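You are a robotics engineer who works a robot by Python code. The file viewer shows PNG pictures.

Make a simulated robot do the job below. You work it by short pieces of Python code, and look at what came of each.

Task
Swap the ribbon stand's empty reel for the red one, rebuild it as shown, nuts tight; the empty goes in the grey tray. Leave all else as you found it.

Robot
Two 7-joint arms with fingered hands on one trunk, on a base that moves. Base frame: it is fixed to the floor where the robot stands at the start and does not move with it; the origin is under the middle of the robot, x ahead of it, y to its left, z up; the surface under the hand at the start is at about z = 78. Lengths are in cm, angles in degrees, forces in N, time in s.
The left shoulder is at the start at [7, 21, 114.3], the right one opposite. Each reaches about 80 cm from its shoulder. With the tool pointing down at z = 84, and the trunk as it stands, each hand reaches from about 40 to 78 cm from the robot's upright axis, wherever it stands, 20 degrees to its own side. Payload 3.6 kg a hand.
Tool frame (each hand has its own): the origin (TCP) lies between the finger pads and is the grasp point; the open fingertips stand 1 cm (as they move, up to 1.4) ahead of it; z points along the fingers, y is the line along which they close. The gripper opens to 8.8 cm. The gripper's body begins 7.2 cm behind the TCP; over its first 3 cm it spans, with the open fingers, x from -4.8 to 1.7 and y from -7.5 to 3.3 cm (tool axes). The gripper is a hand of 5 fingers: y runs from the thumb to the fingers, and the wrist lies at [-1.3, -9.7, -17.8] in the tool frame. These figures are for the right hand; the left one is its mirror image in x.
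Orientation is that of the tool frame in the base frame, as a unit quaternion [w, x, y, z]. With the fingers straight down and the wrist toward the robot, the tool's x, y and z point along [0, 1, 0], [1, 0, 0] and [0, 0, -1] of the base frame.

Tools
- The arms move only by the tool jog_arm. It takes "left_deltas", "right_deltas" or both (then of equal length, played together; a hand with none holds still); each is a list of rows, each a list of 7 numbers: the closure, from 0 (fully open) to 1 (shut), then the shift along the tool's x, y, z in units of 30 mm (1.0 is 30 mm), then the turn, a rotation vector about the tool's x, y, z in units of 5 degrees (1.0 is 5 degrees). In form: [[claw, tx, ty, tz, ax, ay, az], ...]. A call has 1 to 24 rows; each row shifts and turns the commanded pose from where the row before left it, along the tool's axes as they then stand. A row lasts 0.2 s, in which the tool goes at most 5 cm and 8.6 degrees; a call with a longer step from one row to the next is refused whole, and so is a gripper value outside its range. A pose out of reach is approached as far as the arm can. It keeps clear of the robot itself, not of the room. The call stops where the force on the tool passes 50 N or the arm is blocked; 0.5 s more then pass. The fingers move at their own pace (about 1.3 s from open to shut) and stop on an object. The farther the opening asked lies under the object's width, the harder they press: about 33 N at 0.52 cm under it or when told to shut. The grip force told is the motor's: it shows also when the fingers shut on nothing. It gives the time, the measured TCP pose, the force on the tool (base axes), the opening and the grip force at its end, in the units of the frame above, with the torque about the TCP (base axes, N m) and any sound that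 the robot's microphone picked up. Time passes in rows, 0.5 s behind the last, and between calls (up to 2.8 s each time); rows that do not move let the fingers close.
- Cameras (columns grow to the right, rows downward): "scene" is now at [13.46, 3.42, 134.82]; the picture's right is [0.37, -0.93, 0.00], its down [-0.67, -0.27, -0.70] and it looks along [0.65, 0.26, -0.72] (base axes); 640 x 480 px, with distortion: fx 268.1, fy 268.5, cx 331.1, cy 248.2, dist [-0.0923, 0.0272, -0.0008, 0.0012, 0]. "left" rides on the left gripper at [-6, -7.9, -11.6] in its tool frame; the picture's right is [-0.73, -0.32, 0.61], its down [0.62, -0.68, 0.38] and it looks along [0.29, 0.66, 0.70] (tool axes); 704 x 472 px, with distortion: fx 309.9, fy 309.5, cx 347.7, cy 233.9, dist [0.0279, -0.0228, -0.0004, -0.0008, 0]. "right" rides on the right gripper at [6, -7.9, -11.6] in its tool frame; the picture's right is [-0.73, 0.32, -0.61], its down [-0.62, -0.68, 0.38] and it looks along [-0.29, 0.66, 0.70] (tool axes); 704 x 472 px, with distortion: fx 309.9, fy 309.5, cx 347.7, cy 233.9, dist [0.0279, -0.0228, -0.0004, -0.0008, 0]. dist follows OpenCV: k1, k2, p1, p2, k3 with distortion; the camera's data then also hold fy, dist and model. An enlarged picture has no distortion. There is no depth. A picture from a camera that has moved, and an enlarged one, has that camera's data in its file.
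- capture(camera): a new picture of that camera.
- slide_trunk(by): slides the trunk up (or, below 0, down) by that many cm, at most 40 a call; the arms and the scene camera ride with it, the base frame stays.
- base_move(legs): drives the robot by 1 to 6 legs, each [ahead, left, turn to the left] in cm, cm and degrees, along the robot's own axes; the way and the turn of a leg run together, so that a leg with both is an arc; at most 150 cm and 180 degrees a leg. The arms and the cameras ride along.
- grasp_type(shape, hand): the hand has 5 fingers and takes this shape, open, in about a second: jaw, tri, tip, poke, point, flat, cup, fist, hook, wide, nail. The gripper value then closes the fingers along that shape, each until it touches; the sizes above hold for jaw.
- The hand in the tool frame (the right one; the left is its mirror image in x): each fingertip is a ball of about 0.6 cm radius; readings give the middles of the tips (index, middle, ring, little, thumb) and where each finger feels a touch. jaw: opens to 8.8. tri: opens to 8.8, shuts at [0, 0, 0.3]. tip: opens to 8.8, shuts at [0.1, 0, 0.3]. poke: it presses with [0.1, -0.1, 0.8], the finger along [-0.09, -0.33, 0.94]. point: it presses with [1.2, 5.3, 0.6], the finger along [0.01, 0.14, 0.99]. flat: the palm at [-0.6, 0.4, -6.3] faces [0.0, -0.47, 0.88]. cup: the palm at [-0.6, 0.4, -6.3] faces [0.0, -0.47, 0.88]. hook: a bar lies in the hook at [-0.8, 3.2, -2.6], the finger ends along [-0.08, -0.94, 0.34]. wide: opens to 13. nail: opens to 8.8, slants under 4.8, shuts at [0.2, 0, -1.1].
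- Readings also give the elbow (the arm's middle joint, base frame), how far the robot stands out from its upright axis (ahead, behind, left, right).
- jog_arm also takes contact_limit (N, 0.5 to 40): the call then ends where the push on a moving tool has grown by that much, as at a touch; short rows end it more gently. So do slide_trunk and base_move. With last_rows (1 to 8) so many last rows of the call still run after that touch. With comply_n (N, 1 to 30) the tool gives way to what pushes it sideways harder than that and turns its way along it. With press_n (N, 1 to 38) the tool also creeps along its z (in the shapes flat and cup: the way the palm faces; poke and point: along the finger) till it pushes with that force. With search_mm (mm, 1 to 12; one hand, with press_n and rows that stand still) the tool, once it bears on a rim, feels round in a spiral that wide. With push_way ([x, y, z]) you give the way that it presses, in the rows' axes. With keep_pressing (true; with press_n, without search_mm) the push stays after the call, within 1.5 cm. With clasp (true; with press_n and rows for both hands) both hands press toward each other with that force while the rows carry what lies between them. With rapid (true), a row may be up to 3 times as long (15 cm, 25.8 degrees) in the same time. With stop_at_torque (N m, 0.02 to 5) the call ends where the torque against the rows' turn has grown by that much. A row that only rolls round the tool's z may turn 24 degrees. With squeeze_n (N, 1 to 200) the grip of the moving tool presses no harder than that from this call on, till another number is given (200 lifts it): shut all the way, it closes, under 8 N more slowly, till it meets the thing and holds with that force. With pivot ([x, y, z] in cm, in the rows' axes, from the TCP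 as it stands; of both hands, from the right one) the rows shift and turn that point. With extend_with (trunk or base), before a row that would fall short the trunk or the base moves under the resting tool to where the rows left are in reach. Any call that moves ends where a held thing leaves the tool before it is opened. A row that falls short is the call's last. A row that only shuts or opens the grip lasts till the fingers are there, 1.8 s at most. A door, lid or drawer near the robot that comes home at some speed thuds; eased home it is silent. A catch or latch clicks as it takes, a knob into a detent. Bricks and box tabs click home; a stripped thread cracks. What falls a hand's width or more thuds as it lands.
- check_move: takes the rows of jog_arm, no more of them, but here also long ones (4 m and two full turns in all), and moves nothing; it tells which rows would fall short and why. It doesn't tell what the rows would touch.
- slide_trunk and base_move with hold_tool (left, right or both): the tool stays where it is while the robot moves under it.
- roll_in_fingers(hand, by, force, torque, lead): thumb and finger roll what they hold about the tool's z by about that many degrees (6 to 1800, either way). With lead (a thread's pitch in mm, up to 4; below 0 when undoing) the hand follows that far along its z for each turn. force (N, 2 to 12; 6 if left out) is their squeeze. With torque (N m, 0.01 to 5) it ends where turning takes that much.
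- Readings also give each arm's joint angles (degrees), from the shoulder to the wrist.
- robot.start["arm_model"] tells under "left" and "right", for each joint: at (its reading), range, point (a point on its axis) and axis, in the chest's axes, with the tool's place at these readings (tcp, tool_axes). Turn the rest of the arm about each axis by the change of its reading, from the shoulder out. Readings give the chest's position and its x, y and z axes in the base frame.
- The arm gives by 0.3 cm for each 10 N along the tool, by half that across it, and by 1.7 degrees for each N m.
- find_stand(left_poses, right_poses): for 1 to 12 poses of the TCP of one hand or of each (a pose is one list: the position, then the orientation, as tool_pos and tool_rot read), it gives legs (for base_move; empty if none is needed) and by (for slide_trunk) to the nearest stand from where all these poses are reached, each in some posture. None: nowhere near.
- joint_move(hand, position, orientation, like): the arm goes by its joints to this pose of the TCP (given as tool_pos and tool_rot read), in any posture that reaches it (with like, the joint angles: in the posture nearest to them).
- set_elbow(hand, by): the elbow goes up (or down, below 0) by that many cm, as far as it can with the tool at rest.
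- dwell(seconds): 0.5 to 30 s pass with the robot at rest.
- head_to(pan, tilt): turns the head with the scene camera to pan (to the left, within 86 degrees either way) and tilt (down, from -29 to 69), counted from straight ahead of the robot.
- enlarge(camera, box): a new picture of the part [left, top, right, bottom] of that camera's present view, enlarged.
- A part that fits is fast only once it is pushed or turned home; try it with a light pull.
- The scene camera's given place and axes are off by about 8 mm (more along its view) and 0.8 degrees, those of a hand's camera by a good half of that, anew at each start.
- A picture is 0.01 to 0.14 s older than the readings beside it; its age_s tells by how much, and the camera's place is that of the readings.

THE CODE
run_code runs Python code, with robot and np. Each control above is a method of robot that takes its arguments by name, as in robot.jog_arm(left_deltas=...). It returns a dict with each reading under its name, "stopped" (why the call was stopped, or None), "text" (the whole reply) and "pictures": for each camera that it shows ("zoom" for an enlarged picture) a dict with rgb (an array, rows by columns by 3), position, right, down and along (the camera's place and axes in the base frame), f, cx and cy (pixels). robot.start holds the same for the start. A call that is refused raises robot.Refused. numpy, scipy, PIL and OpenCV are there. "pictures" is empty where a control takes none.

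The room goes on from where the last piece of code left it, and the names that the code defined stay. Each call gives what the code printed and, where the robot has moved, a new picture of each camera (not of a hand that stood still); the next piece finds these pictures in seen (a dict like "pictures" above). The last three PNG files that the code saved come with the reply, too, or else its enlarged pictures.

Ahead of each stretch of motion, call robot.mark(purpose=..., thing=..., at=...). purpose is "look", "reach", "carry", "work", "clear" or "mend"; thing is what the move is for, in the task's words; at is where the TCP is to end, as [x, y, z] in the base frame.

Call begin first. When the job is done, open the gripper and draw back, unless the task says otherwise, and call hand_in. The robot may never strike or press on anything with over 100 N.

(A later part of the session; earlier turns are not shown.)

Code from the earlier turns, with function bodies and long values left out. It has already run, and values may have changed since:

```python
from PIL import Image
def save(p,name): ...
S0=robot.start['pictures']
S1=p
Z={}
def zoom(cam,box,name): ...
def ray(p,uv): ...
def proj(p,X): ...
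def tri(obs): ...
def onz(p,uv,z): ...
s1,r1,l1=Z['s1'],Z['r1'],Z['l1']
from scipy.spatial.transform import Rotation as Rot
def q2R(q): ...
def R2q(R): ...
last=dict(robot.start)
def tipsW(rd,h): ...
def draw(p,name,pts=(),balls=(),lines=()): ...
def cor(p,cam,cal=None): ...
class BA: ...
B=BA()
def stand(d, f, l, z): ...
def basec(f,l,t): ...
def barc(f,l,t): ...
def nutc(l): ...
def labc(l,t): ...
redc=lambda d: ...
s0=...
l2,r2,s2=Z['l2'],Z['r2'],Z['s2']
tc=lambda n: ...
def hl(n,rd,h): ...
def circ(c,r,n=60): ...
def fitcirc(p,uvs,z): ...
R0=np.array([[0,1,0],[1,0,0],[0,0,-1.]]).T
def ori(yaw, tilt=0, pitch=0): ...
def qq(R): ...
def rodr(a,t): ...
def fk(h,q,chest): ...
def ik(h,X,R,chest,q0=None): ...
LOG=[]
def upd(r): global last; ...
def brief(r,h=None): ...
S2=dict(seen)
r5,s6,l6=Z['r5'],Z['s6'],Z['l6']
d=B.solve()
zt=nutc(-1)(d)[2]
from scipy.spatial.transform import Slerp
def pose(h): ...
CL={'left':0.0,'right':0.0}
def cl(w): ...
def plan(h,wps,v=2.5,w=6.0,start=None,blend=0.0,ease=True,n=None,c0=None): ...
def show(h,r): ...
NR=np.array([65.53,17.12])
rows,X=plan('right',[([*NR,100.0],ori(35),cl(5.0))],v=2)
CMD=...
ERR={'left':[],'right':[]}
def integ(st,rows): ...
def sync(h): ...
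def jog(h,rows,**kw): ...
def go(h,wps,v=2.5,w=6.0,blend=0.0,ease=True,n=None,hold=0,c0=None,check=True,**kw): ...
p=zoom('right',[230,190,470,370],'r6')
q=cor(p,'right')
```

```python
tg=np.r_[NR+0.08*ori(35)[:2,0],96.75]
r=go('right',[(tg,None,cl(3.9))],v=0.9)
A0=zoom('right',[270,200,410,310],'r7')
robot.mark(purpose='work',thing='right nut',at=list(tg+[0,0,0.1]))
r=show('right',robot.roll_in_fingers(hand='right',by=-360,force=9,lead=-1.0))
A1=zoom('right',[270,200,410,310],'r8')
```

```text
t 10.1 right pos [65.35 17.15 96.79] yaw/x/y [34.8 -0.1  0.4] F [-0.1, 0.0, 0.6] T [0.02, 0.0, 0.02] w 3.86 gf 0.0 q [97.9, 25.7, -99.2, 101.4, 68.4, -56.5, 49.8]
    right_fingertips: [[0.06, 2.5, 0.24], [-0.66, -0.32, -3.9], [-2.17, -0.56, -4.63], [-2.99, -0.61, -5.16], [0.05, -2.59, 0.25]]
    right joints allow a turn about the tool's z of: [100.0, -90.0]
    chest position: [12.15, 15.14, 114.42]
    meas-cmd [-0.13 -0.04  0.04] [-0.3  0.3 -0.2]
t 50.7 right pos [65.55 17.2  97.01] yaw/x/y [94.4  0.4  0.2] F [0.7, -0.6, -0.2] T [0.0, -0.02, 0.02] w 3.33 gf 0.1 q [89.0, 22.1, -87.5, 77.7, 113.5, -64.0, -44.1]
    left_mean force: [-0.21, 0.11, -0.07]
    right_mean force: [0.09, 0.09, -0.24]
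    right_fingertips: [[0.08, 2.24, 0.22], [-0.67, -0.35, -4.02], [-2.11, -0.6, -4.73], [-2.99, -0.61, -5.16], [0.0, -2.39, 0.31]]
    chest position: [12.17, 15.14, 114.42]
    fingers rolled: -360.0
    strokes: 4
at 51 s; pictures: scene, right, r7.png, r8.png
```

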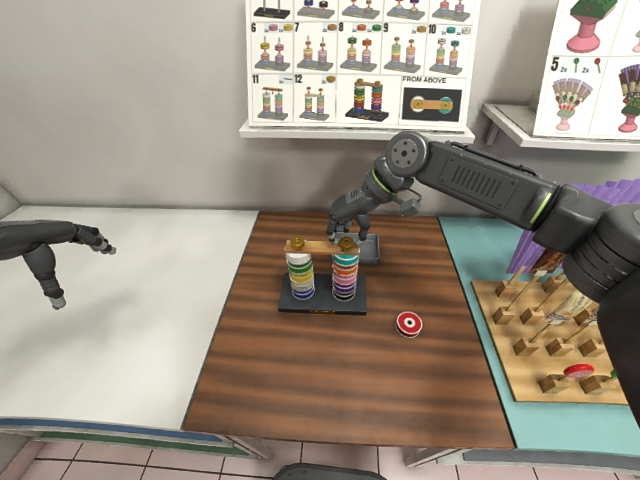

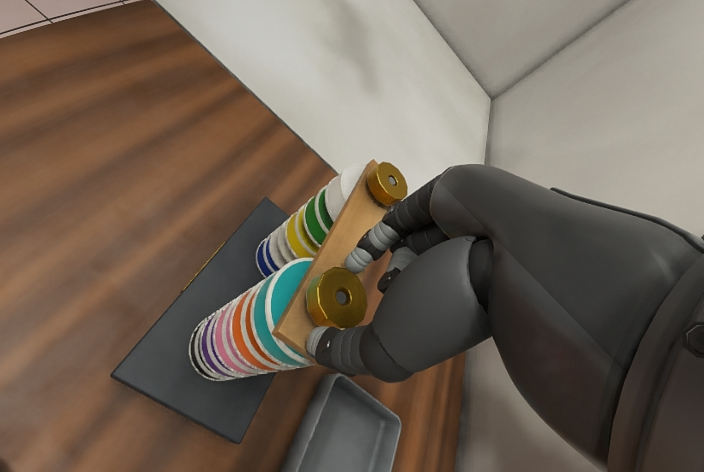

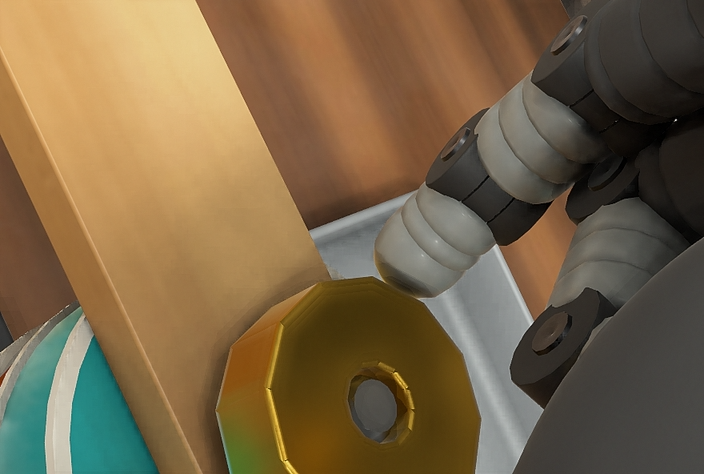

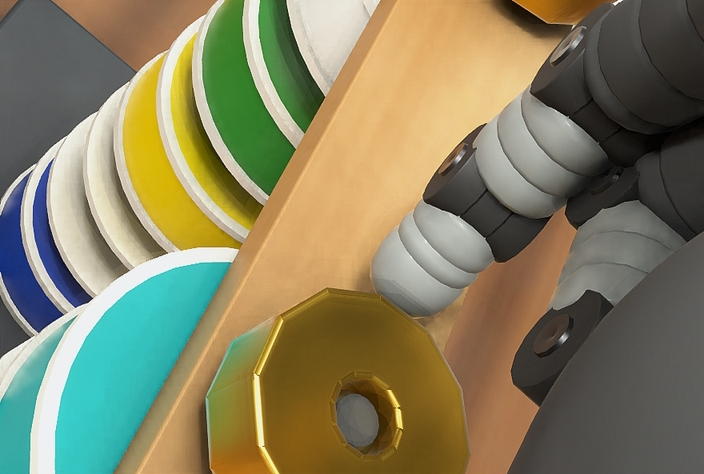

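```python
print(last['text'])
sync('right'); CL['right']=cl(3.33)
zoom('right',[295,258,395,338],'r9')
zoom('scene',[280,225,370,270],'s7')
zoom('right',[250,140,450,300],'r10')
```

```text
t: 50.7
left_tool_pos: [45.86, 54.27, 105.58]
left_tool_rot: [0.0, 0.707, 0.707, 0.0]
left_wrist_force: [0.5, -0.7, -0.3]
left_mean force: [-0.21, 0.11, -0.07]
left_ft_torque: [-0.02, 0.0, 0.01]
left_grip_width: 8.78
left_finger_force: 0.0
left_shape: jaw
left_fingertips: [[-0.49, 4.87, 0.23], [0.88, 4.98, 0.29], [2.37, 4.99, -0.01], [3.65, 4.71, -1.59], [-0.01, -5.02, 0.1]]
left_joint angles: [-65.2, 69.2, 92.4, 137.4, 86.3, -80.7, 27.0]
left_elbow: [11.5, 65.78, 111.12]
right_tool_pos: [65.55, 17.2, 97.01]
right_tool_rot: [-0.003, -0.038, 0.999, -0.002]
right_wrist_force: [0.7, -0.6, -0.2]
right_mean force: [0.09, 0.09, -0.24]
right_ft_torque: [0.0, -0.02, 0.02]
right_grip_width: 3.33
right_finger_force: 0.1
right_shape: tip
right_fingertips: [[0.08, 2.24, 0.22], [-0.67, -0.35, -4.02], [-2.11, -0.6, -4.73], [-2.99, -0.61, -5.16], [0.0, -2.39, 0.31]]
right_joint angles: [89.0, 22.1, -87.5, 77.7, 113.5, -64.0, -44.1]
right_elbow: [48.56, -15.05, 114.17]
trunk travel left (down, up): [-68.1, 25.9]
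robot x, y, heading: [12.02, 15.34, -0.2]
stands out: [60.9, 26.7, 57.2, 36.4]
chest position: [12.17, 15.14, 114.42]
chest axes: [[1.0, -0.0002, -0.0022], [0.0002, 1.0, -0.0013], [0.0022, 0.0013, 1.0]]
head pan, tilt: [5.9, 46.0]
fingers rolled: -360.0
strokes: 4
at 51 s; pictures: r9.png, s7.png, r10.png
```

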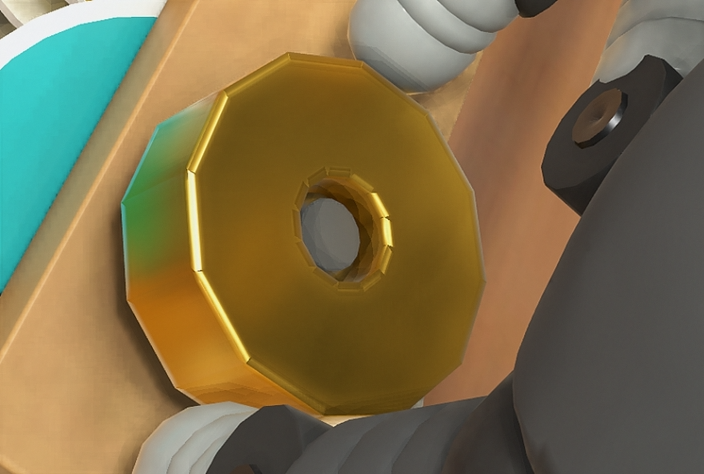

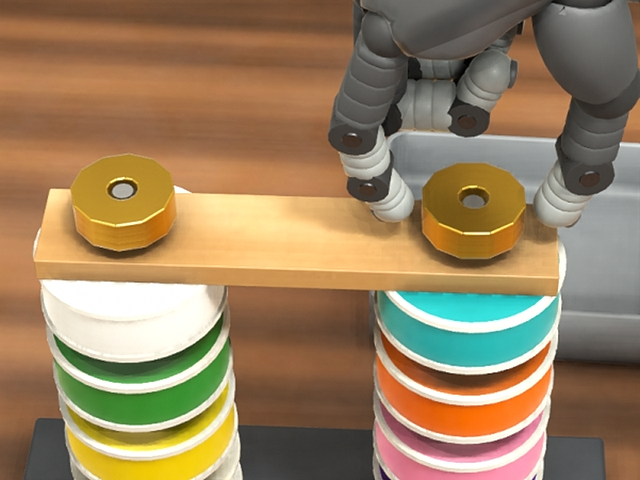

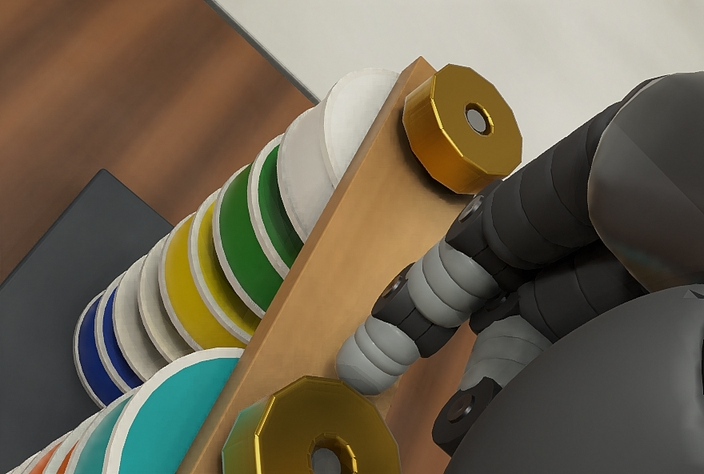

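```python
def depth_below(p,cam,uv_top,uv_low,z):
    q=cor(p,cam); T=onz(q,uv_top,z); o,dd=ray(q,uv_top); T=o+dd*(z-o[2])/dd[2]
    zs=np.linspace(-0.3,1.6,191); e=[np.linalg.norm(proj(q,T-[0,0,k])[0]-uv_low) for k in zs]; i=int(np.argmin(e)); return T.round(2),zs[i].round(2),round(e[i],1)
print(depth_below(Z['r7'],'right',(381,402),(373,405),96.88))
print(depth_below(Z['r9'],'right',(343,229),(329,234.5),96.98))
# per-picture pose noise
def newpose(name):
    B.par(name,np.zeros(6),[.12,.12,.12,.08,.08,.08])
class BA2(BA):
    def obres(s,d):
        out=[];cache={}
        for p,cam,uv,fn,sig,name in s.O:
            if id(p) not in cache:
                c=d[cam]+(d[p['pn']] if 'pn' in p and not name in HL else 0)
                cache[id(p)]={}
            key=name in HL
            if key not in cache[id(p)]: cache[id(p)][key]=cor(p,cam,d[cam]+(d[p['pn']] if ('pn' in p and not key) else 0))
            q=cache[id(p)][key]; X=fn(d); dep=(X-q['position'])@q['along']
            out.append((proj(q,X)[0]-uv)*dep/q['f'])
        return out
HL={'nail','tpin','ipin1','ipin2','bi','bm','br','bt','tip'}
B.__class__=BA2
def tag(name,*ps):
    newpose(name)
    for p in ps: p['pn']=name
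tag('pR0',r1,r2,S0['right']); tag('pL0',l1,l2,S0['left'],Z['l4']); tag('pR1',r5,S2['right']); tag('pL1',l6,S2['left']); tag('pS0',s0,S0['scene']); tag('pS1',s1,s2,S1); tag('pS2',s6,S2['scene'])
S3=dict(seen); r10=Z['r10']; r9=Z['r9']; r6=Z['r6']
tag('pR3',r10,r9,S3['right']); tag('pR2',r6)
B.ob(r6,'right',(264,302),nutc(-1),0.04,'nutR'); 
B.ob(r10,'right',(479,118),nutc(1),0.05,'nutL'); B.ob(r10,'right',(421,57),barc(-1,1,1),0.06,'barFLt'); B.ob(r10,'right',(102,169),basec(-1,1,1),0.12,'bFLt')
B.ob(S3['right'],'right',(111,376),basec(-1,-1,1),0.15,'bFRt');B.ob(S3['right'],'right',(238,443),basec(1,-1,1),0.15,'bBRt');B.ob(S3['right'],'right',(274,332),barc(-1,-1,1),0.1,'barFRt')
B.ob(r9,'right',(329,234.5),lambda d:nutc(-1)(d)-[0,0,0.13],0.04,'studR')
d=B.solve(); print(nutc(1)(d),nutc(-1)(d))
```

```text
(array([65.5 , 17.12, 96.88]), np.float64(0.15), np.float64(0.3))
(array([65.53, 16.94, 96.98]), np.float64(0.19), np.float64(0.1))
scene [ 0.7  -0.03 -0.08  0.   -0.1   1.04] +- [0.18 0.14 0.09 0.14 0.17 0.13]
left [-0.08 -0.31 -0.23 -0.44  0.64  0.85] +- [0.2  0.15 0.14 0.07 0.08 0.11]
right [-0.01  0.13 -0.28 -0.09 -0.09  0.31] +- [0.17 0.16 0.15 0.07 0.07 0.1 ]
st [65.25 22.06  3.59] +- [0.08 0.05 0.15]
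zt [78.02] +- [0.17]
base [20.93 10.83  1.66] +- [0.07 0.06 0.08]
posts [10.] +- [0.05]
bar [14.98  2.96  0.73 17.31] +- [0.05 0.04 0.04 0.09]
nutz [18.84] +- [0.09]
red [58.49  1.61  1.89] +- [0.1  0.08 0.12]
tBL [97.18 48.36] +- [0.35 0.21]
tFL [32.56 44.36] +- [0.22 0.26]
tBR [100.67 -12.39] +- [0.48 0.31]
nail [-0.19 -5.57  0.24] +- [0.09 0.07 0.16]
tpin [ 0.73 -4.43 -1.45] +- [0.2  0.13 0.38]
ipin1 [ 1.05  4.69 -0.81] +- [0.23 0.63 0.54]
ipin2 [ 1.18  4.06 -2.78] +- [0.25 0.65 0.48]
bi [0.49 4.89 0.19] +- [0.06 0.08 0.08]
bm [-0.96  4.98  0.3 ] +- [0.06 0.08 0.08]
br [-2.36  5.02 -0.03] +- [0.07 0.08 0.08]
bt [ 0.01 -4.96  0.16] +- [0.09 0.08 0.13]
pR0 [-0.04  0.04  0.04  0.05 -0.01  0.02] +- [0.11 0.11 0.11 0.07 0.07 0.07]
pL0 [-0.01 -0.03 -0.03  0.   -0.01  0.02] +- [0.1  0.1  0.11 0.07 0.07 0.07]
pR1 [-0.01 -0.02 -0.02 -0.02  0.01 -0.  ] +- [0.11 0.11 0.12 0.07 0.06 0.07]
pL1 [ 0.03  0.02  0.01  0.01 -0.01 -0.  ] +- [0.11 0.1  0.11 0.07 0.07 0.08]
pS0 [-0.02  0.01  0.03  0.01  0.01 -0.03] +- [0.09 0.08 0.1  0.07 0.07 0.07]
pS1 [ 0.    0.03  0.01 -0.    0.    0.01] +- [0.08 0.08 0.09 0.07 0.07 0.07]
pS2 [ 0.02 -0.   -0.    0.   -0.02  0.  ] +- [0.08 0.08 0.1  0.07 0.07 0.07]
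pR3 [ 0.05  0.03 -0.04  0.02 -0.02  0.01] +- [0.11 0.11 0.11 0.06 0.07 0.07]
pR2 [-0.   -0.04  0.01 -0.06 -0.   -0.01] +- [0.11 0.12 0.12 0.06 0.06 0.08]
  res barFRt scene [363. 120.] [-0.02  0.14]
cost 26.501964018377716 309
[64.9357821  27.05288208 96.85500899] [65.56200591 17.07280104 96.85500899]
at 51 s; pictures: none, as the robot has not moved
```

```python
robot.mark(purpose='work',thing='right nut',at=[*NR,97.4])
r=show('right',robot.roll_in_fingers(hand='right',by=-1800,force=6,lead=-0.7))
zoom('right',[295,250,395,330],'r9b')
zoom('scene',[280,225,370,270],'s7b')
```

```text
Traceback (most recent call last):
  File "code21", line 3, in <module>
    r=show('right',robot.roll_in_fingers(hand='right',by=-1800,force=6,lead=-0.7))
                   ~~~~~~~~~~~~~~~~~~~~~^^^^^^^^^^^^^^^^^^^^^^^^^^^^^^^^^^^^^^^^^
Refused: the controller broke the call off; the robot may have moved
at 108 s; pictures: scene, right
```

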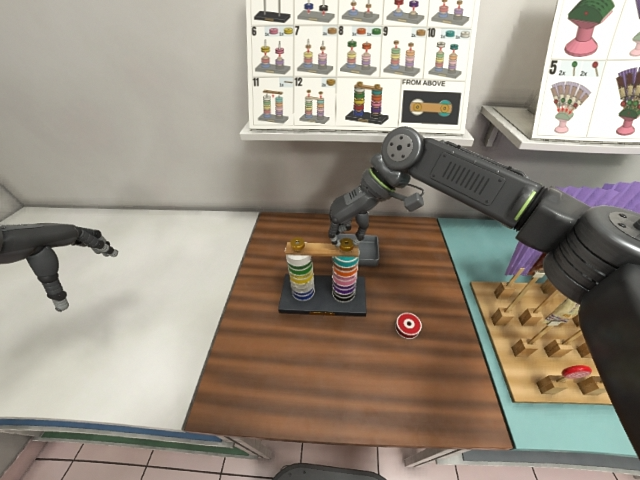

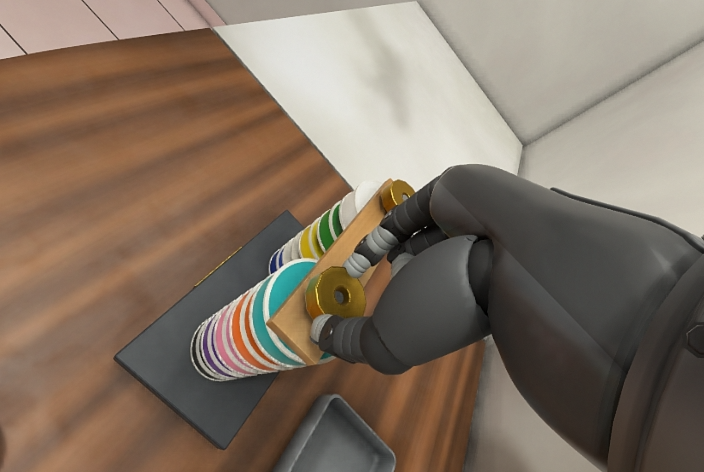

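```python
r=robot.dwell(seconds=0.5); print(r['text']); upd(r)
zoom('right',[285,255,385,335],'r9b')
zoom('scene',[280,225,370,270],'s7b')
```

```text
t: 109.0
left_tool_pos: [45.9, 54.26, 105.57]
left_tool_rot: [0.0, 0.707, 0.707, 0.0]
left_wrist_force: [-0.7, 0.8, -0.6]
left_mean force: [0.18, 0.18, -0.04]
left_ft_torque: [-0.01, -0.04, -0.04]
left_grip_width: 8.78
left_finger_force: 0.1
left_shape: jaw
left_fingertips: [[-0.49, 4.87, 0.23], [0.88, 4.98, 0.29], [2.37, 4.99, -0.01], [3.65, 4.71, -1.59], [-0.01, -5.02, 0.1]]
left_joint angles: [-64.2, 68.7, 90.5, 137.7, 85.4, -80.3, 26.8]
left_elbow: [11.18, 65.89, 111.5]
right_tool_pos: [65.6, 17.15, 97.21]
right_tool_rot: [-0.008, -0.12, 0.993, -0.003]
right_wrist_force: [-2.0, -3.2, -0.5]
right_mean force: [-0.62, -0.66, -0.73]
right_ft_torque: [0.05, 0.0, -0.02]
right_grip_width: 2.29
right_finger_force: 33.1
right_shape: tip
right_fingertips: [[0.06, 1.67, 0.35], [-0.65, -0.28, -4.86], [-2.01, -0.34, -5.36], [-3.09, -0.55, -5.74], [0.07, -1.59, 0.14]]
right_touch: [[0.01, 1.53, 0.31], -, -, -, [0.08, -1.34, 0.27]]
right_joint angles: [87.1, 18.8, -84.8, 70.9, 116.3, -71.7, -55.8]
right_elbow: [48.99, -13.09, 113.89]
trunk travel left (down, up): [-68.6, 25.4]
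robot x, y, heading: [12.02, 15.34, -0.2]
stands out: [63.1, 26.7, 57.0, 34.9]
chest position: [12.15, 15.22, 114.89]
chest axes: [[1.0, -0.0002, -0.0025], [0.0002, 1.0, -0.0011], [0.0025, 0.0011, 1.0]]
head pan, tilt: [5.9, 46.0]
at 109 s; pictures: scene, r9b.png, s7b.png
```

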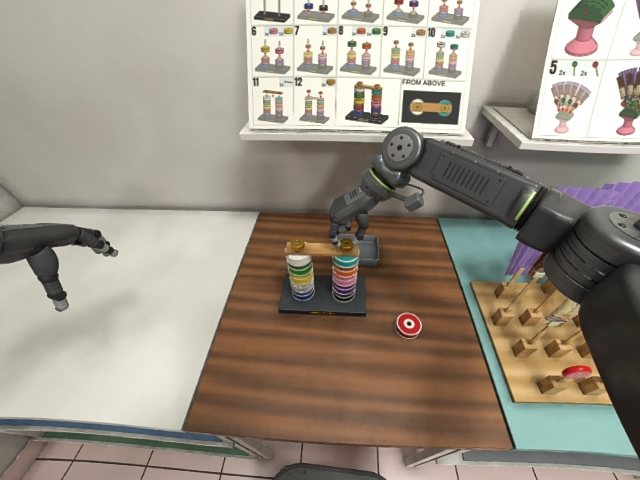

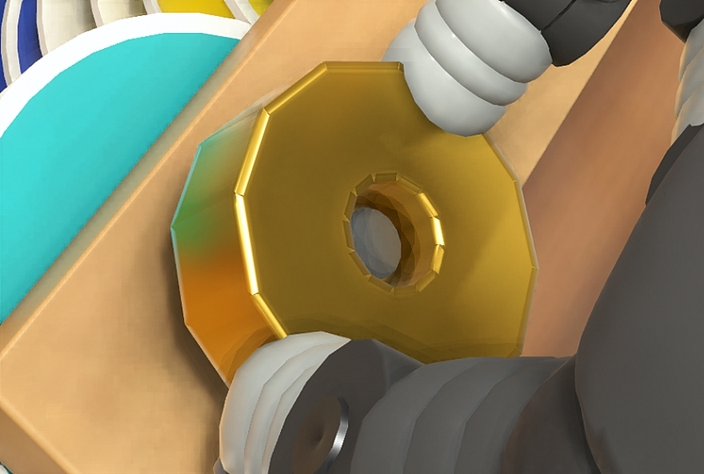

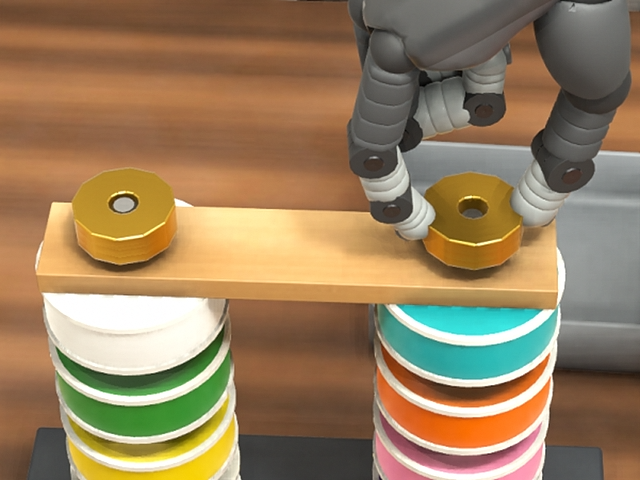

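```python
print(depth_below(Z['r9b'],'right',(394,233),(370,243),97.15))
q=cor(Z['s7b'],'scene')
print(proj(q,[nutc(1)(d),nutc(-1)(d),barc(-1,1,1)(d),barc(-1,-1,1)(d),basec(1,1,1)(d),basec(1,-1,1)(d)]).round(0))
q=cor(Z['s7'],'scene')
print(proj(q,[nutc(1)(d),nutc(-1)(d),barc(-1,1,1)(d),barc(-1,-1,1)(d),basec(1,1,1)(d),basec(1,-1,1)(d)]).round(0))
sync('right'); print(Rot.from_matrix(CMD['right'][1]@R0.T).as_euler('ZXY',degrees=True))
print(robot.check_move(right_deltas=[[0.6,0,0,0,0,0,2.0]]*17)['text'])
```

```text
(array([65.6 , 17.04, 97.15]), np.float64(0.34), np.float64(0.4))
[[124. 201.]
 [473. 211.]
 [ 36. 272.]
 [558. 289.]
 [ 38. 426.]
 [602. 445.]]
[[123. 187.]
 [474. 197.]
 [ 34. 259.]
 [560. 275.]
 [ 37. 417.]
 [603. 436.]]
[103.77917703   0.95111553   0.23127214]
every row is in reach
right fingertips at the last pose, as now bent (base frame): [[66.3, 15.6, 97.0], [64.8, 17.1, 102.1], [63.5, 16.7, 102.7], [62.5, 16.4, 103.1], [64.9, 18.6, 97.1]]
at 109 s; pictures: scene
```

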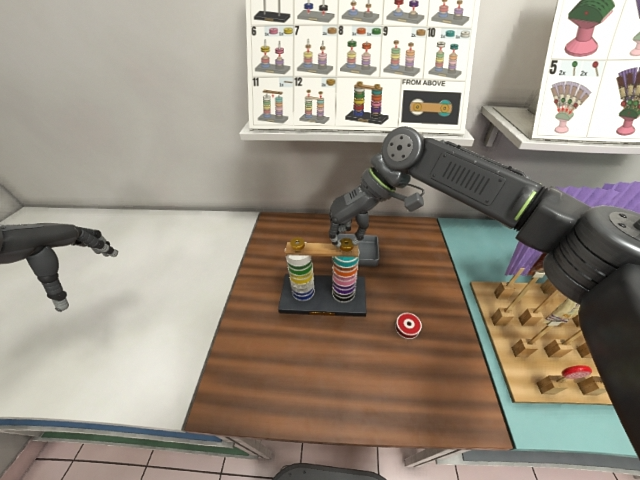

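```python
def yawof(R): return Rot.from_matrix(R@R0.T).as_euler('ZXY',degrees=True)[0]
def rollrows(c,ang,step=16,dz=0.0):
    # ang about tool z (degrees); eased at both ends; dz (cm along tool z) is put in the end rows
    s=np.sign(ang); e=7.0; m=int(np.ceil((abs(ang)-2*e)/step)); a=(abs(ang)-2*e)/m
    return [[c,0,0,dz/6,0,0,s*e/5]]+[[c,0,0,0,0,0,s*a/5]]*m+[[c,0,0,dz/6,0,0,s*e/5]]
robot.mark(purpose='work',thing='right nut',at=[65.55,17.1,97.5])
co=cl(4.1)
rows=[[co,0,0,0,0,0,0]]+rollrows(co,138,dz=0.3)
r=jog('right',rows,squeeze_n=8)
p=zoom('right',[270,230,420,350],'a'); q=cor(p,'right')
draw(q,'a.png',balls=[(X,0.6) for X in tipsW(last,'right')[[0,4]]],lines=[circ([65.56,17.07,97.08],1.5)],pts=[[65.56,17.07,97.08]])
```

```text
t 112.6 right pos [65.64 17.25 96.96] yaw/x/y [-34.3  -0.9   0.5] F [-0.6, -0.9, -0.1] T [0.01, 0.02, 0.0] w 4.02 gf 0.1 q [117.0, -1.1, -122.6, 88.5, 86.6, -77.7, 120.1]
    right_fingertips: [[0.03, 2.6, 0.32], [-0.79, -0.36, -3.91], [-2.04, -0.65, -4.71], [-2.99, -0.72, -5.21], [0.01, -2.82, 0.33]]
    right joints allow a turn about the tool's z of: [30.0, -160.0]
    chest position: [12.22, 15.17, 114.83]
    meas-cmd [0.04 0.1  0.05] [-0.   0.  -0.1]
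at 113 s; pictures: scene, right, a.png
```

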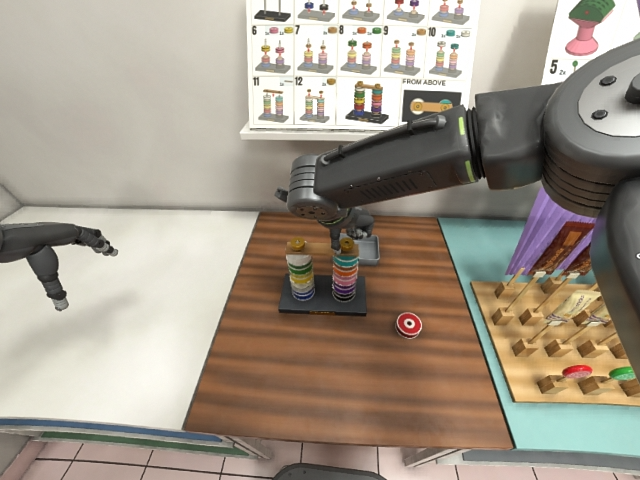

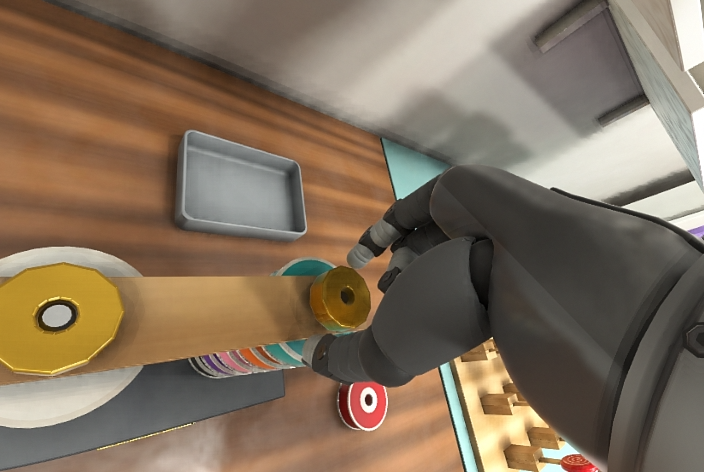

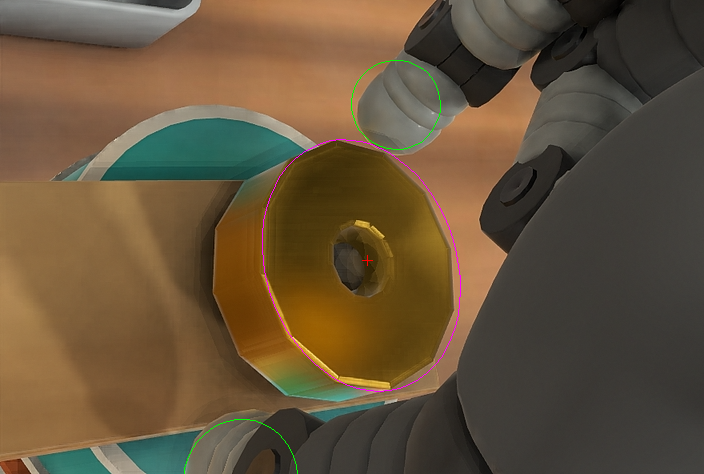

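```python
CAMT={'right':np.array([6,-7.9,-11.6]),'left':np.array([-6,-7.9,-11.6])}
def intool(p,h,uv,zw,rd=None):
    rd=rd or last; q=cor(p,h); o,dd=ray(q,uv); X=o+dd*(zw-o[2])/dd[2]
    R=q2R(rd[h+'_tool_rot']); return X.round(2),(R.T@(X-np.array(rd[h+'_tool_pos']))).round(2)
print(intool(Z['a'],'right',(363,258),97.08), Z['a']['position']-(pose('right')[0]+pose('right')[1]@CAMT['right']))
rows,_=plan('right',[([65.56,17.10,96.88],ori(-30),co)],start=CMD['right'],n=1)
rows+=[[1,0,0,0,0,0,0]]+rollrows(1,-135,dz=-0.035)
r=jog('right',rows+[[1,0,0,0,0,0,0]]*2,squeeze_n=8)
p=zoom('right',[285,255,385,335],'a')
```

```text
(array([65.59, 17.13, 97.08]), array([-0.13,  0.03, -0.12])) [-0.00050595 -0.12624013 -0.04904462]
t 116.8 right pos [65.49 17.07 97.  ] yaw/x/y [ 1.051e+02 -1.000e-01 -2.000e-01] F [0.1, 0.9, 0.3] T [0.02, 0.01, -0.01] w 2.24 gf 7.6 q [93.6, 19.2, -95.7, 71.6, 126.4, -65.7, -61.0]
    left_mean force: [-0.06, 0.05, 0.2]
    right_mean force: [0.47, 1.09, 1.02]
    right_fingertips: [[0.06, 1.83, 0.42], [-0.7, -0.26, -4.83], [-2.16, -0.49, -5.57], [-3.08, -0.49, -5.95], [0.07, -1.81, 0.2]]
    right_touch: [[-0.01, 1.37, 0.4], -, -, -, [0.14, -1.35, 0.23]]
    right joints allow a turn about the tool's z of: [170.0, -20.0]
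    chest position: [12.1, 15.17, 114.59]
    meas-cmd [-0.07 -0.03  0.09] [ 0.2 -0.1  0.1]
at 117 s; pictures: scene, right, a.png
```

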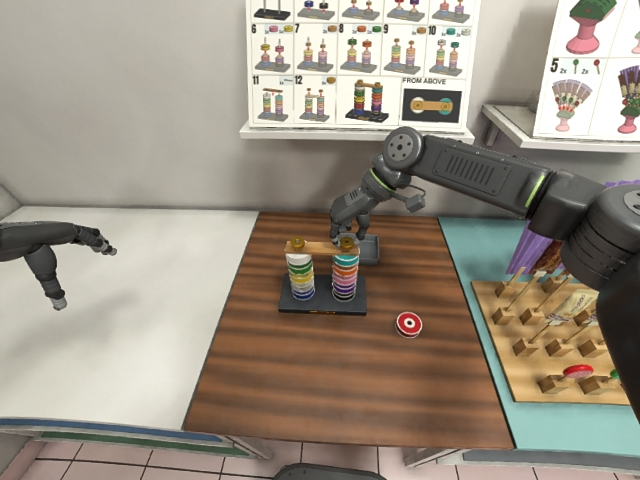

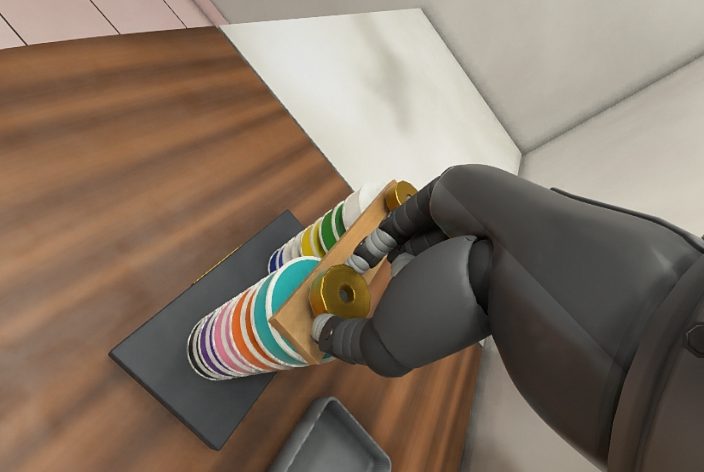

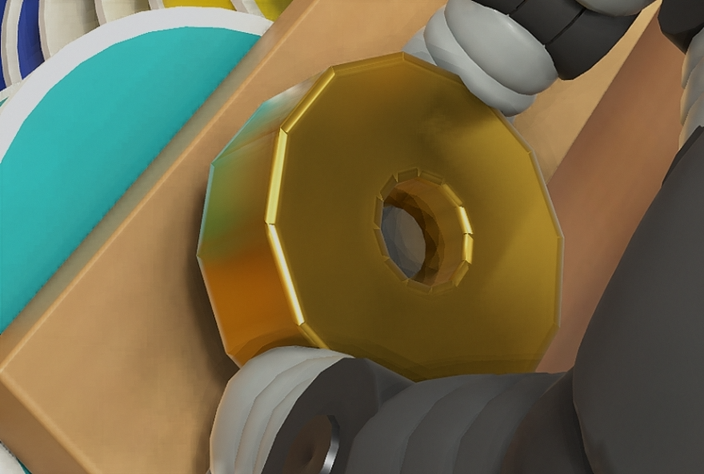

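```python
def quiet(h,rows,**kw):
    r=robot.jog_arm(**{h+'_deltas':rows},**kw); CL[h]=rows[-1][0]; upd(r); CMD[h]=integ(CMD[h],rows); p,R=pose(h)
    print('t',last['t'],'pos',p,'e',(p-CMD[h][0]).round(2),'yaw %.1f'%yawof(R),'F',r.get(h+'_mean force',last[h+'_wrist_force']),'T',last[h+'_ft_torque'],'w',last[h+'_grip_width'],r.get('stopped') or '',[l for l in r['text'].split('\n') if 'sound' in l or 'short' in l or 'hear' in l])
    return r
def undo(h,n,ang=135,pitch=0.09,sq=8,open_w=4.0):
    for i in range(n):
        co=cl(open_w)
        rows=[[co,0,0,0,0,0,0]]+rollrows(co,ang,step=18)+[[1,0,0,0,0,0,0]]+rollrows(1,-ang,dz=-pitch*ang/360)
        r=quiet(h,rows,squeeze_n=sq)
        if r.get('stopped') or np.linalg.norm(pose(h)[0]-CMD[h][0])>0.45 or np.linalg.norm(last[h+'_wrist_force'])>6: print('halt'); break
undo('right',6)
p=zoom('right',[285,255,385,335],'a')
p=zoom('scene',[280,225,370,270],'b')
```

```text
t 124.0 pos [65.37 16.95 97.14] e [-0.19 -0.15  0.19] yaw 104.8 F [2.4, 1.0, 0.3] T [-0.02, -0.04, -0.04] w 2.29  []
t 131.1 pos [65.48 17.11 97.12] e [-0.08  0.01  0.14] yaw 104.9 F [2.3, 0.2, 1.9] T [-0.02, 0.0, -0.03] w 2.19  []
t 137.9 pos [65.7  17.06 97.19] e [ 0.14 -0.04  0.17] yaw 104.7 F [3.0, 0.9, 0.2] T [0.02, 0.01, -0.03] w 2.21  []
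t 144.6 pos [65.38 17.07 97.04] e [-0.18 -0.03 -0.01] yaw 104.6 F [1.0, -1.2, 2.1] T [0.01, 0.03, -0.06] w 2.37  []
t 151.4 pos [65.51 17.1  97.18] e [-0.05  0.    0.1 ] yaw 104.6 F [0.6, -1.8, 0.8] T [0.0, 0.02, 0.05] w 2.5  []
t 158.3 pos [65.59 17.09 97.22] e [ 0.03 -0.01  0.1 ] yaw 104.4 F [0.0, 0.7, -1.1] T [0.02, 0.02, -0.01] w 2.18  []
at 158 s; pictures: scene, right, a.png, b.png
```

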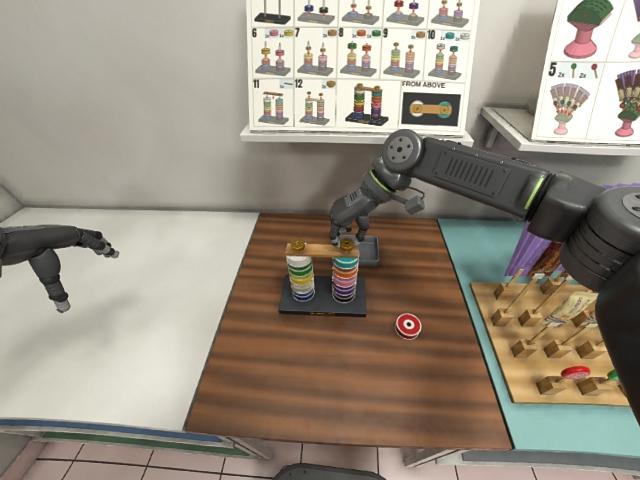

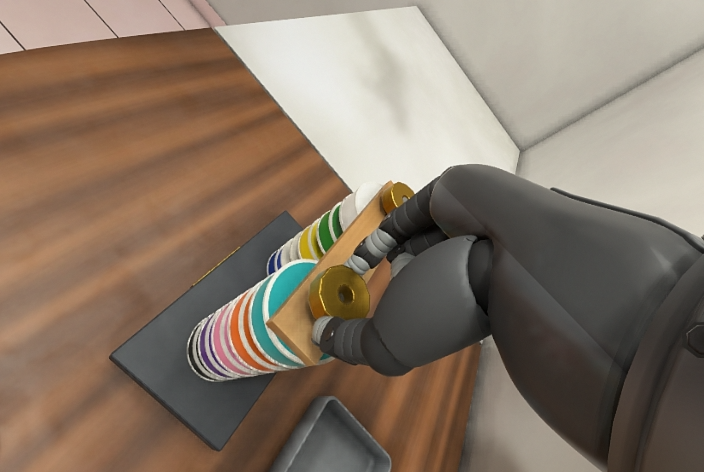

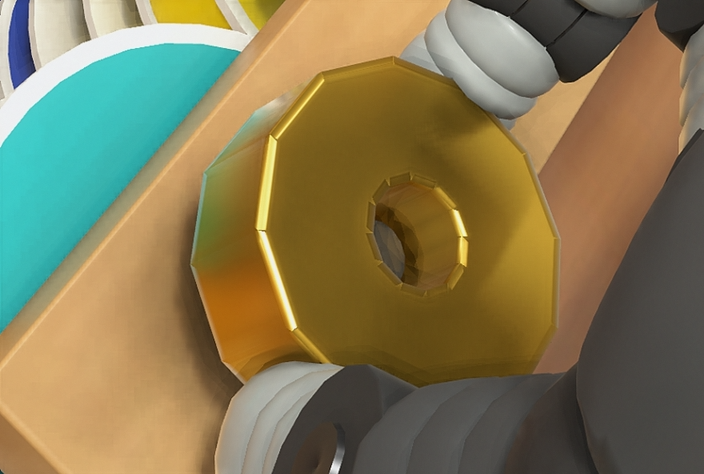

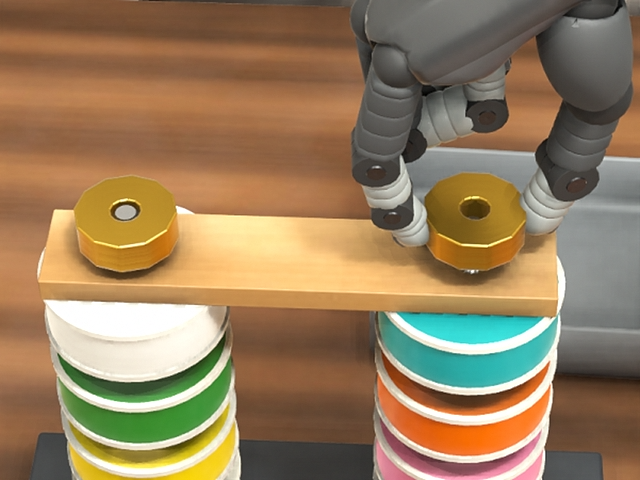

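```python
PULL={'left':0.0,'right':0.0}
def undo(h,n,ang=135,pitch=0.1,sq=8,open_w=4.0,pull=0.15,thr=-1.0):
    for i in range(n):
        co=cl(open_w)
        rows=[[co,0,0,0,0,0,0]]+rollrows(co,ang,step=21,dz=PULL[h])+[[1,0,0,0,0,0,0]]+rollrows(1,-ang,step=16,dz=-pitch*ang/360)
        rows[-1][3]-=pull/3; PULL[h]=pull
        rows+=[[1,0,0,0,0,0,0]]*(24-len(rows))
        r=quiet(h,rows,squeeze_n=sq)
        if r.get('stopped') or np.linalg.norm(pose(h)[0]-CMD[h][0])>0.5 or np.linalg.norm(last[h+'_wrist_force'])>9: print('halt'); return 'halt'
        if pull and r[h+'_mean force'][2]>thr: print('free?'); return 'free'
undo('right',1,pull=0.2)
p=zoom('right',[285,255,385,335],'a')
```

```text
t 165.4 pos [65.47 17.2  97.3 ] e [-0.09  0.1  -0.05] yaw 104.7 F [-0.33, 0.24, -0.7] T [0.03, 0.0, 0.01] w 2.13  []
free?
at 165 s; pictures: scene, a.png
```

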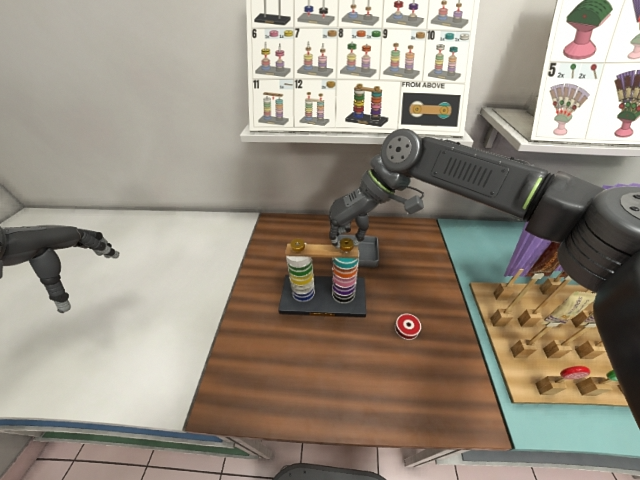

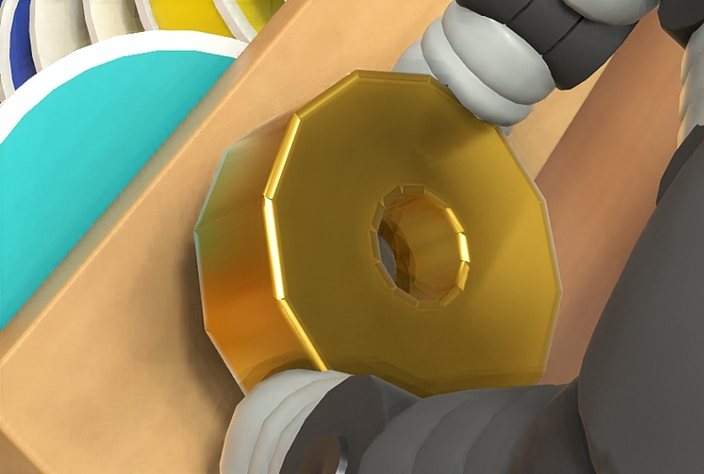

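```python
print(CMD['right'][0], yawof(CMD['right'][1]))
OFFR=(CMD['right'][0].copy(),CMD['right'][1].copy())
robot.mark(purpose='carry',thing='right nut',at=[65.56,17.1,99.3])
r=go('right',[(CMD['right'][0]+[0,0,1.9],None,1)],v=0.45,contact_limit=4)
p=zoom('right',[270,240,400,340],'a')
p=zoom('scene',[305,222,385,272],'b')
```

```text
[65.56  17.1   97.355] 105.00000000000014
t 167.1 right pos [65.41 17.04 99.36] yaw/x/y [104.7   0.2  -0. ] F [0.6, -0.4, -0.6] T [-0.02, 0.0, 0.0] w 2.13 gf 7.8 q [94.5, 19.2, -94.1, 71.6, 125.9, -67.6, -59.0]
    right_fingertips: [[-0.05, 1.69, 0.4], [-0.7, -0.2, -4.95], [-2.09, -0.49, -5.54], [-3.08, -0.52, -5.89], [-0.1, -1.86, 0.15]]
    right_touch: [[-0.05, 1.23, 0.35], -, -, -, [-0.1, -1.46, 0.26]]
    right joints allow a turn about the tool's z of: [170.0, -20.0]
    chest position: [12.11, 15.18, 115.31]
    meas-cmd [-0.15 -0.06  0.11] [-0.   0.2 -0.3]
at 167 s; pictures: scene, right, a.png, b.png
```

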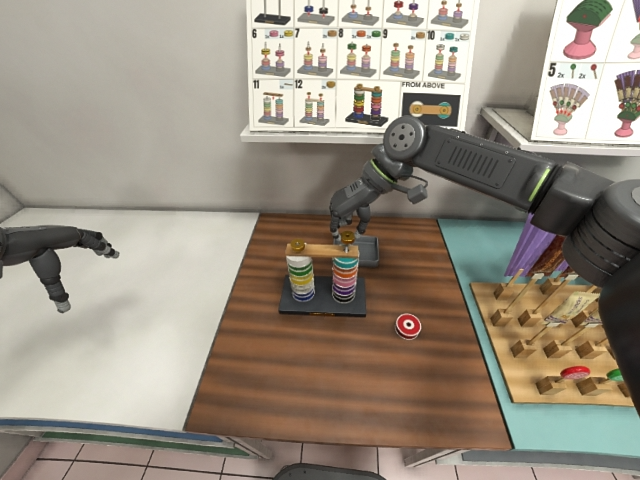

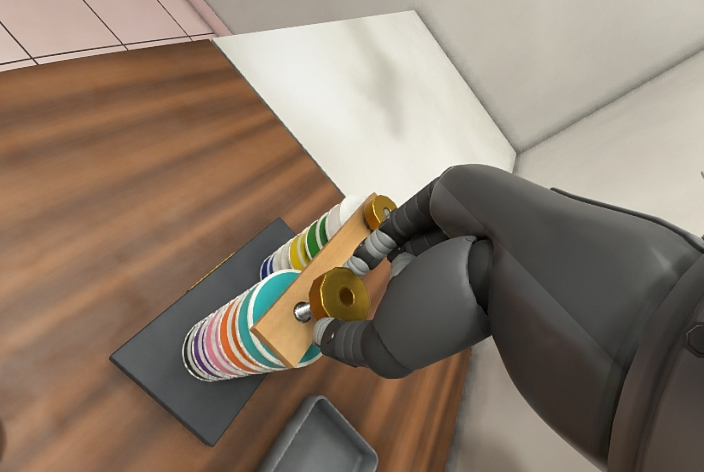

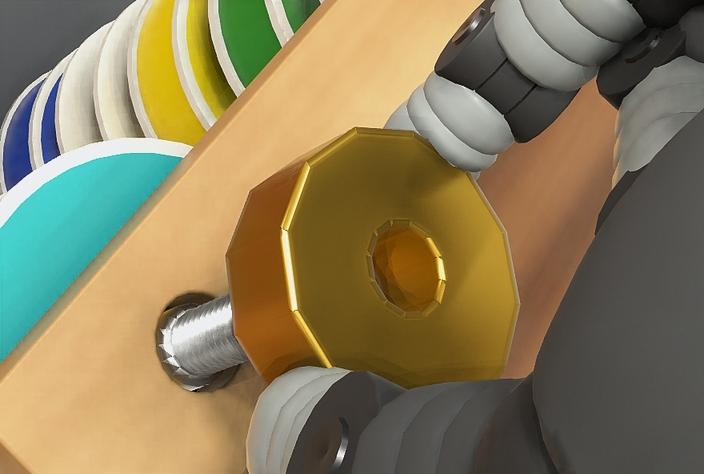

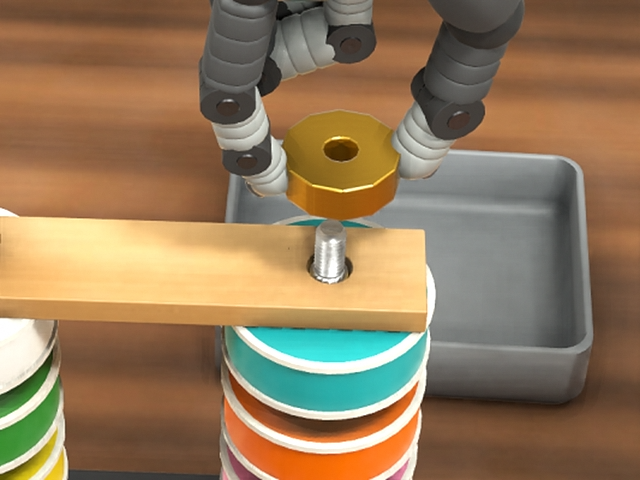

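```python
def crop(p,box,name,k=4):
    Image.fromarray(p['rgb'][box[1]:box[3],box[0]:box[2]]).resize(((box[2]-box[0])*k,(box[3]-box[1])*k),Image.LANCZOS).save(name)
crop(S0['scene'],(460,200,640,400),'a.png'); crop(S2['scene'],(460,200,640,400),'b.png')
for yaw in (10,20,35):
    q,e,m,pts=ik('right',np.array([70,2,79.4]),ori(yaw),np.array([12.15,15.2,115.3])); print(q.round(0),e.round(2),pts[3].round(0),pts[5].round(0))
```

```text
[ 56.  37. -75.  92.  35. -59.  52.] 0.0 [ 41. -22. 101.] [61. -1. 97.]
[ 55.  38. -73.  90.  41. -53.  37.] 0.0 [ 41. -23. 101.] [61. -2. 97.]
[ 56.  39. -72.  87.  56. -48.  13.] 0.0 [ 41. -23. 102.] [63. -5. 97.]
at 167 s; pictures: a.png, b.png
```

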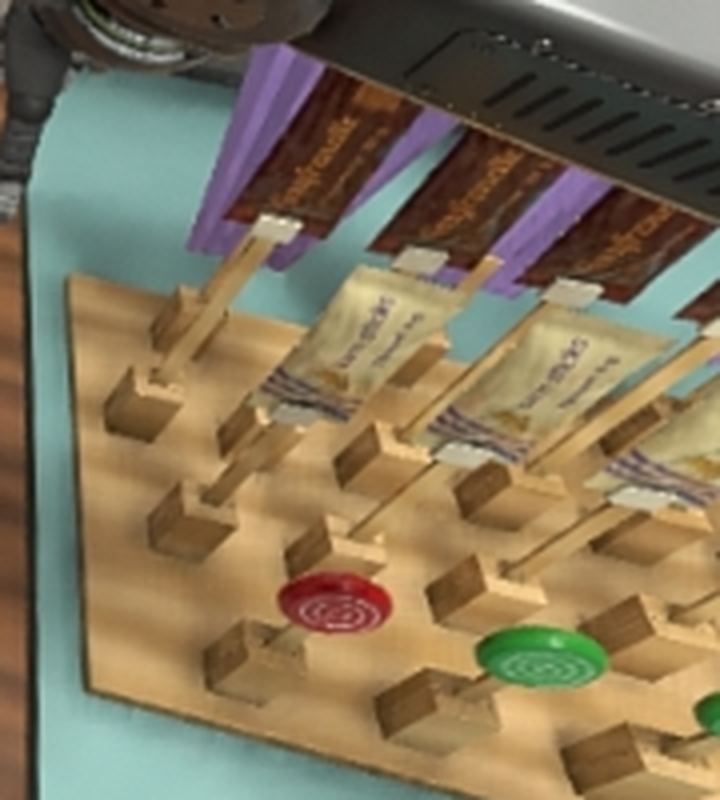

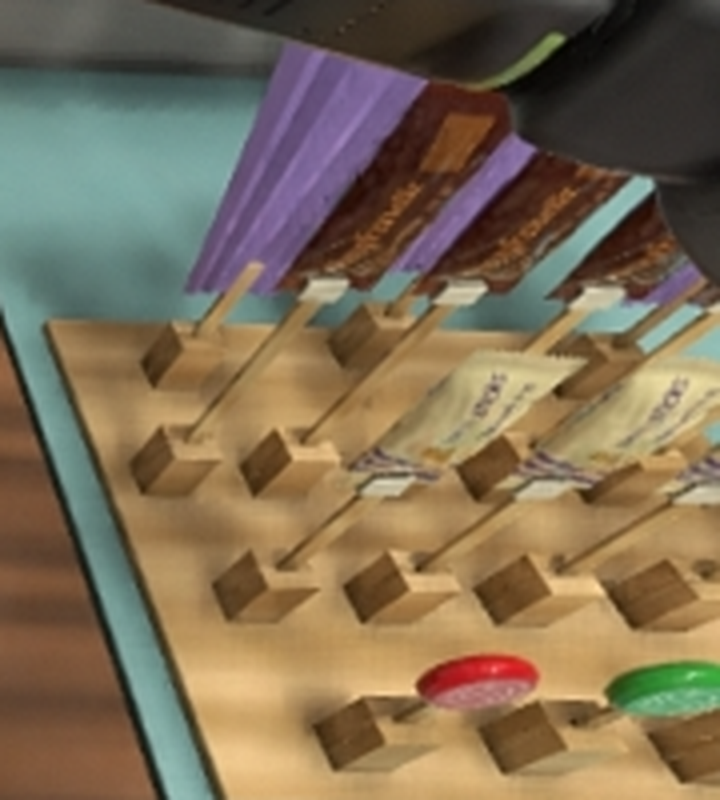

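```python
ca,cb=cor(S0['scene'],'scene'),cor(S2['scene'],'scene')
f=lambda u,v:(460+u/4-0.375,200+v/4-0.375)
for n,a,b in [('red lolly',(335,600),(477,682)),('green',(540,655),(680,688)),('yellow top L',(358,267),(470,352)),('yellow top R',(468,293),(587,360)),('brown clip',(278,228),(325,291)),('brown top L',(325,66),(430,85))]:
    print(n,tri([(ca,f(*a)),(cb,f(*b))]))
```

```text
red lolly (array([ 46.31, -24.77,  88.8 ]), [0.06, 0.06])
green (array([ 46.66, -33.1 ,  89.04]), [0.05, 0.05])
yellow top L (array([ 54.15, -20.11, 101.41]), [0.02, 0.02])
yellow top R (array([ 53.65, -24.  , 101.98]), [0.02, 0.02])
brown clip (array([ 61.12, -19.91,  96.8 ]), [0.05, 0.05])
brown top L (array([ 60.95, -17.32, 107.72]), [1.19, 1.19])
at 167 s; pictures: none, as the robot has not moved
```

```python
def onx(p,uv,x):
    o,dd=ray(p,uv);return (o+dd*(x-o[0])/dd[0]).round(1)
print('fan foot',tri([(ca,f(192,245)),(cb,f(190,290))]))
c1=cor(S1,'scene')
for uv in [(480,286),(530,284),(584,290),(458,365)]: print(uv,onx(c1,uv,68))
OBST=np.array([[54.1,-20.1,101.5],[53.7,-24,102],[61,-17.3,110],[61,-23,110],[68,-16,113],[68,-22,114],[46.3,-22.5,90]])
def segd(a,b,X):
    t=np.clip(((X-a)@(b-a))/((b-a)@(b-a)),0,1); return np.linalg.norm(X-(a+np.outer(t,b-a)),axis=1)
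for X,yaw in [([65.56,17.1,97],105),([66,5,103],75),([66,6,104],70),([67,7,104],70)]:
    q,e,m,pts=ik('right',np.array(X),ori(yaw),np.array([12.15,15.2,115.3])); print(X,q.round(0),e.round(2),pts[3].round(0),pts[5].round(0),segd(pts[3],pts[5],OBST).round(0))
```

```text
fan foot (array([ 68.45, -20.09,  88.1 ]), [0.06, 0.06])
(480, 286) [ 68.  -19.9 111.8]
(530, 284) [ 68.  -29.5 113. ]
(584, 290) [ 68.  -40.1 112.5]
(458, 365) [ 68.  -19.5  90.3]
[65.56, 17.1, 97] [ 85.  18. -83.  70. 115. -72. -58.] 0.0 [ 49. -13. 113.] [ 69.   8. 115.] [15. 17. 12. 16. 16. 20. 25.]
[66, 5, 103] [ 89.  42. -79.  91. 106. -67. -28.] 0.0 [ 44. -24. 116.] [ 65.  -5. 121.] [16. 16. 11. 13. 12. 16. 26.]
[66, 6, 104] [ 91.  41. -79.  93. 103. -66. -20.] 0.0 [ 44. -24. 116.] [ 64.  -4. 122.] [17. 17. 12. 14. 14. 17. 26.]
[67, 7, 104] [ 91.  39. -79.  90. 103. -66. -20.] 0.0 [ 45. -23. 116.] [ 65.  -3. 122.] [17. 17. 12. 14. 14. 17. 26.]
at 167 s; pictures: none, as the robot has not moved
```

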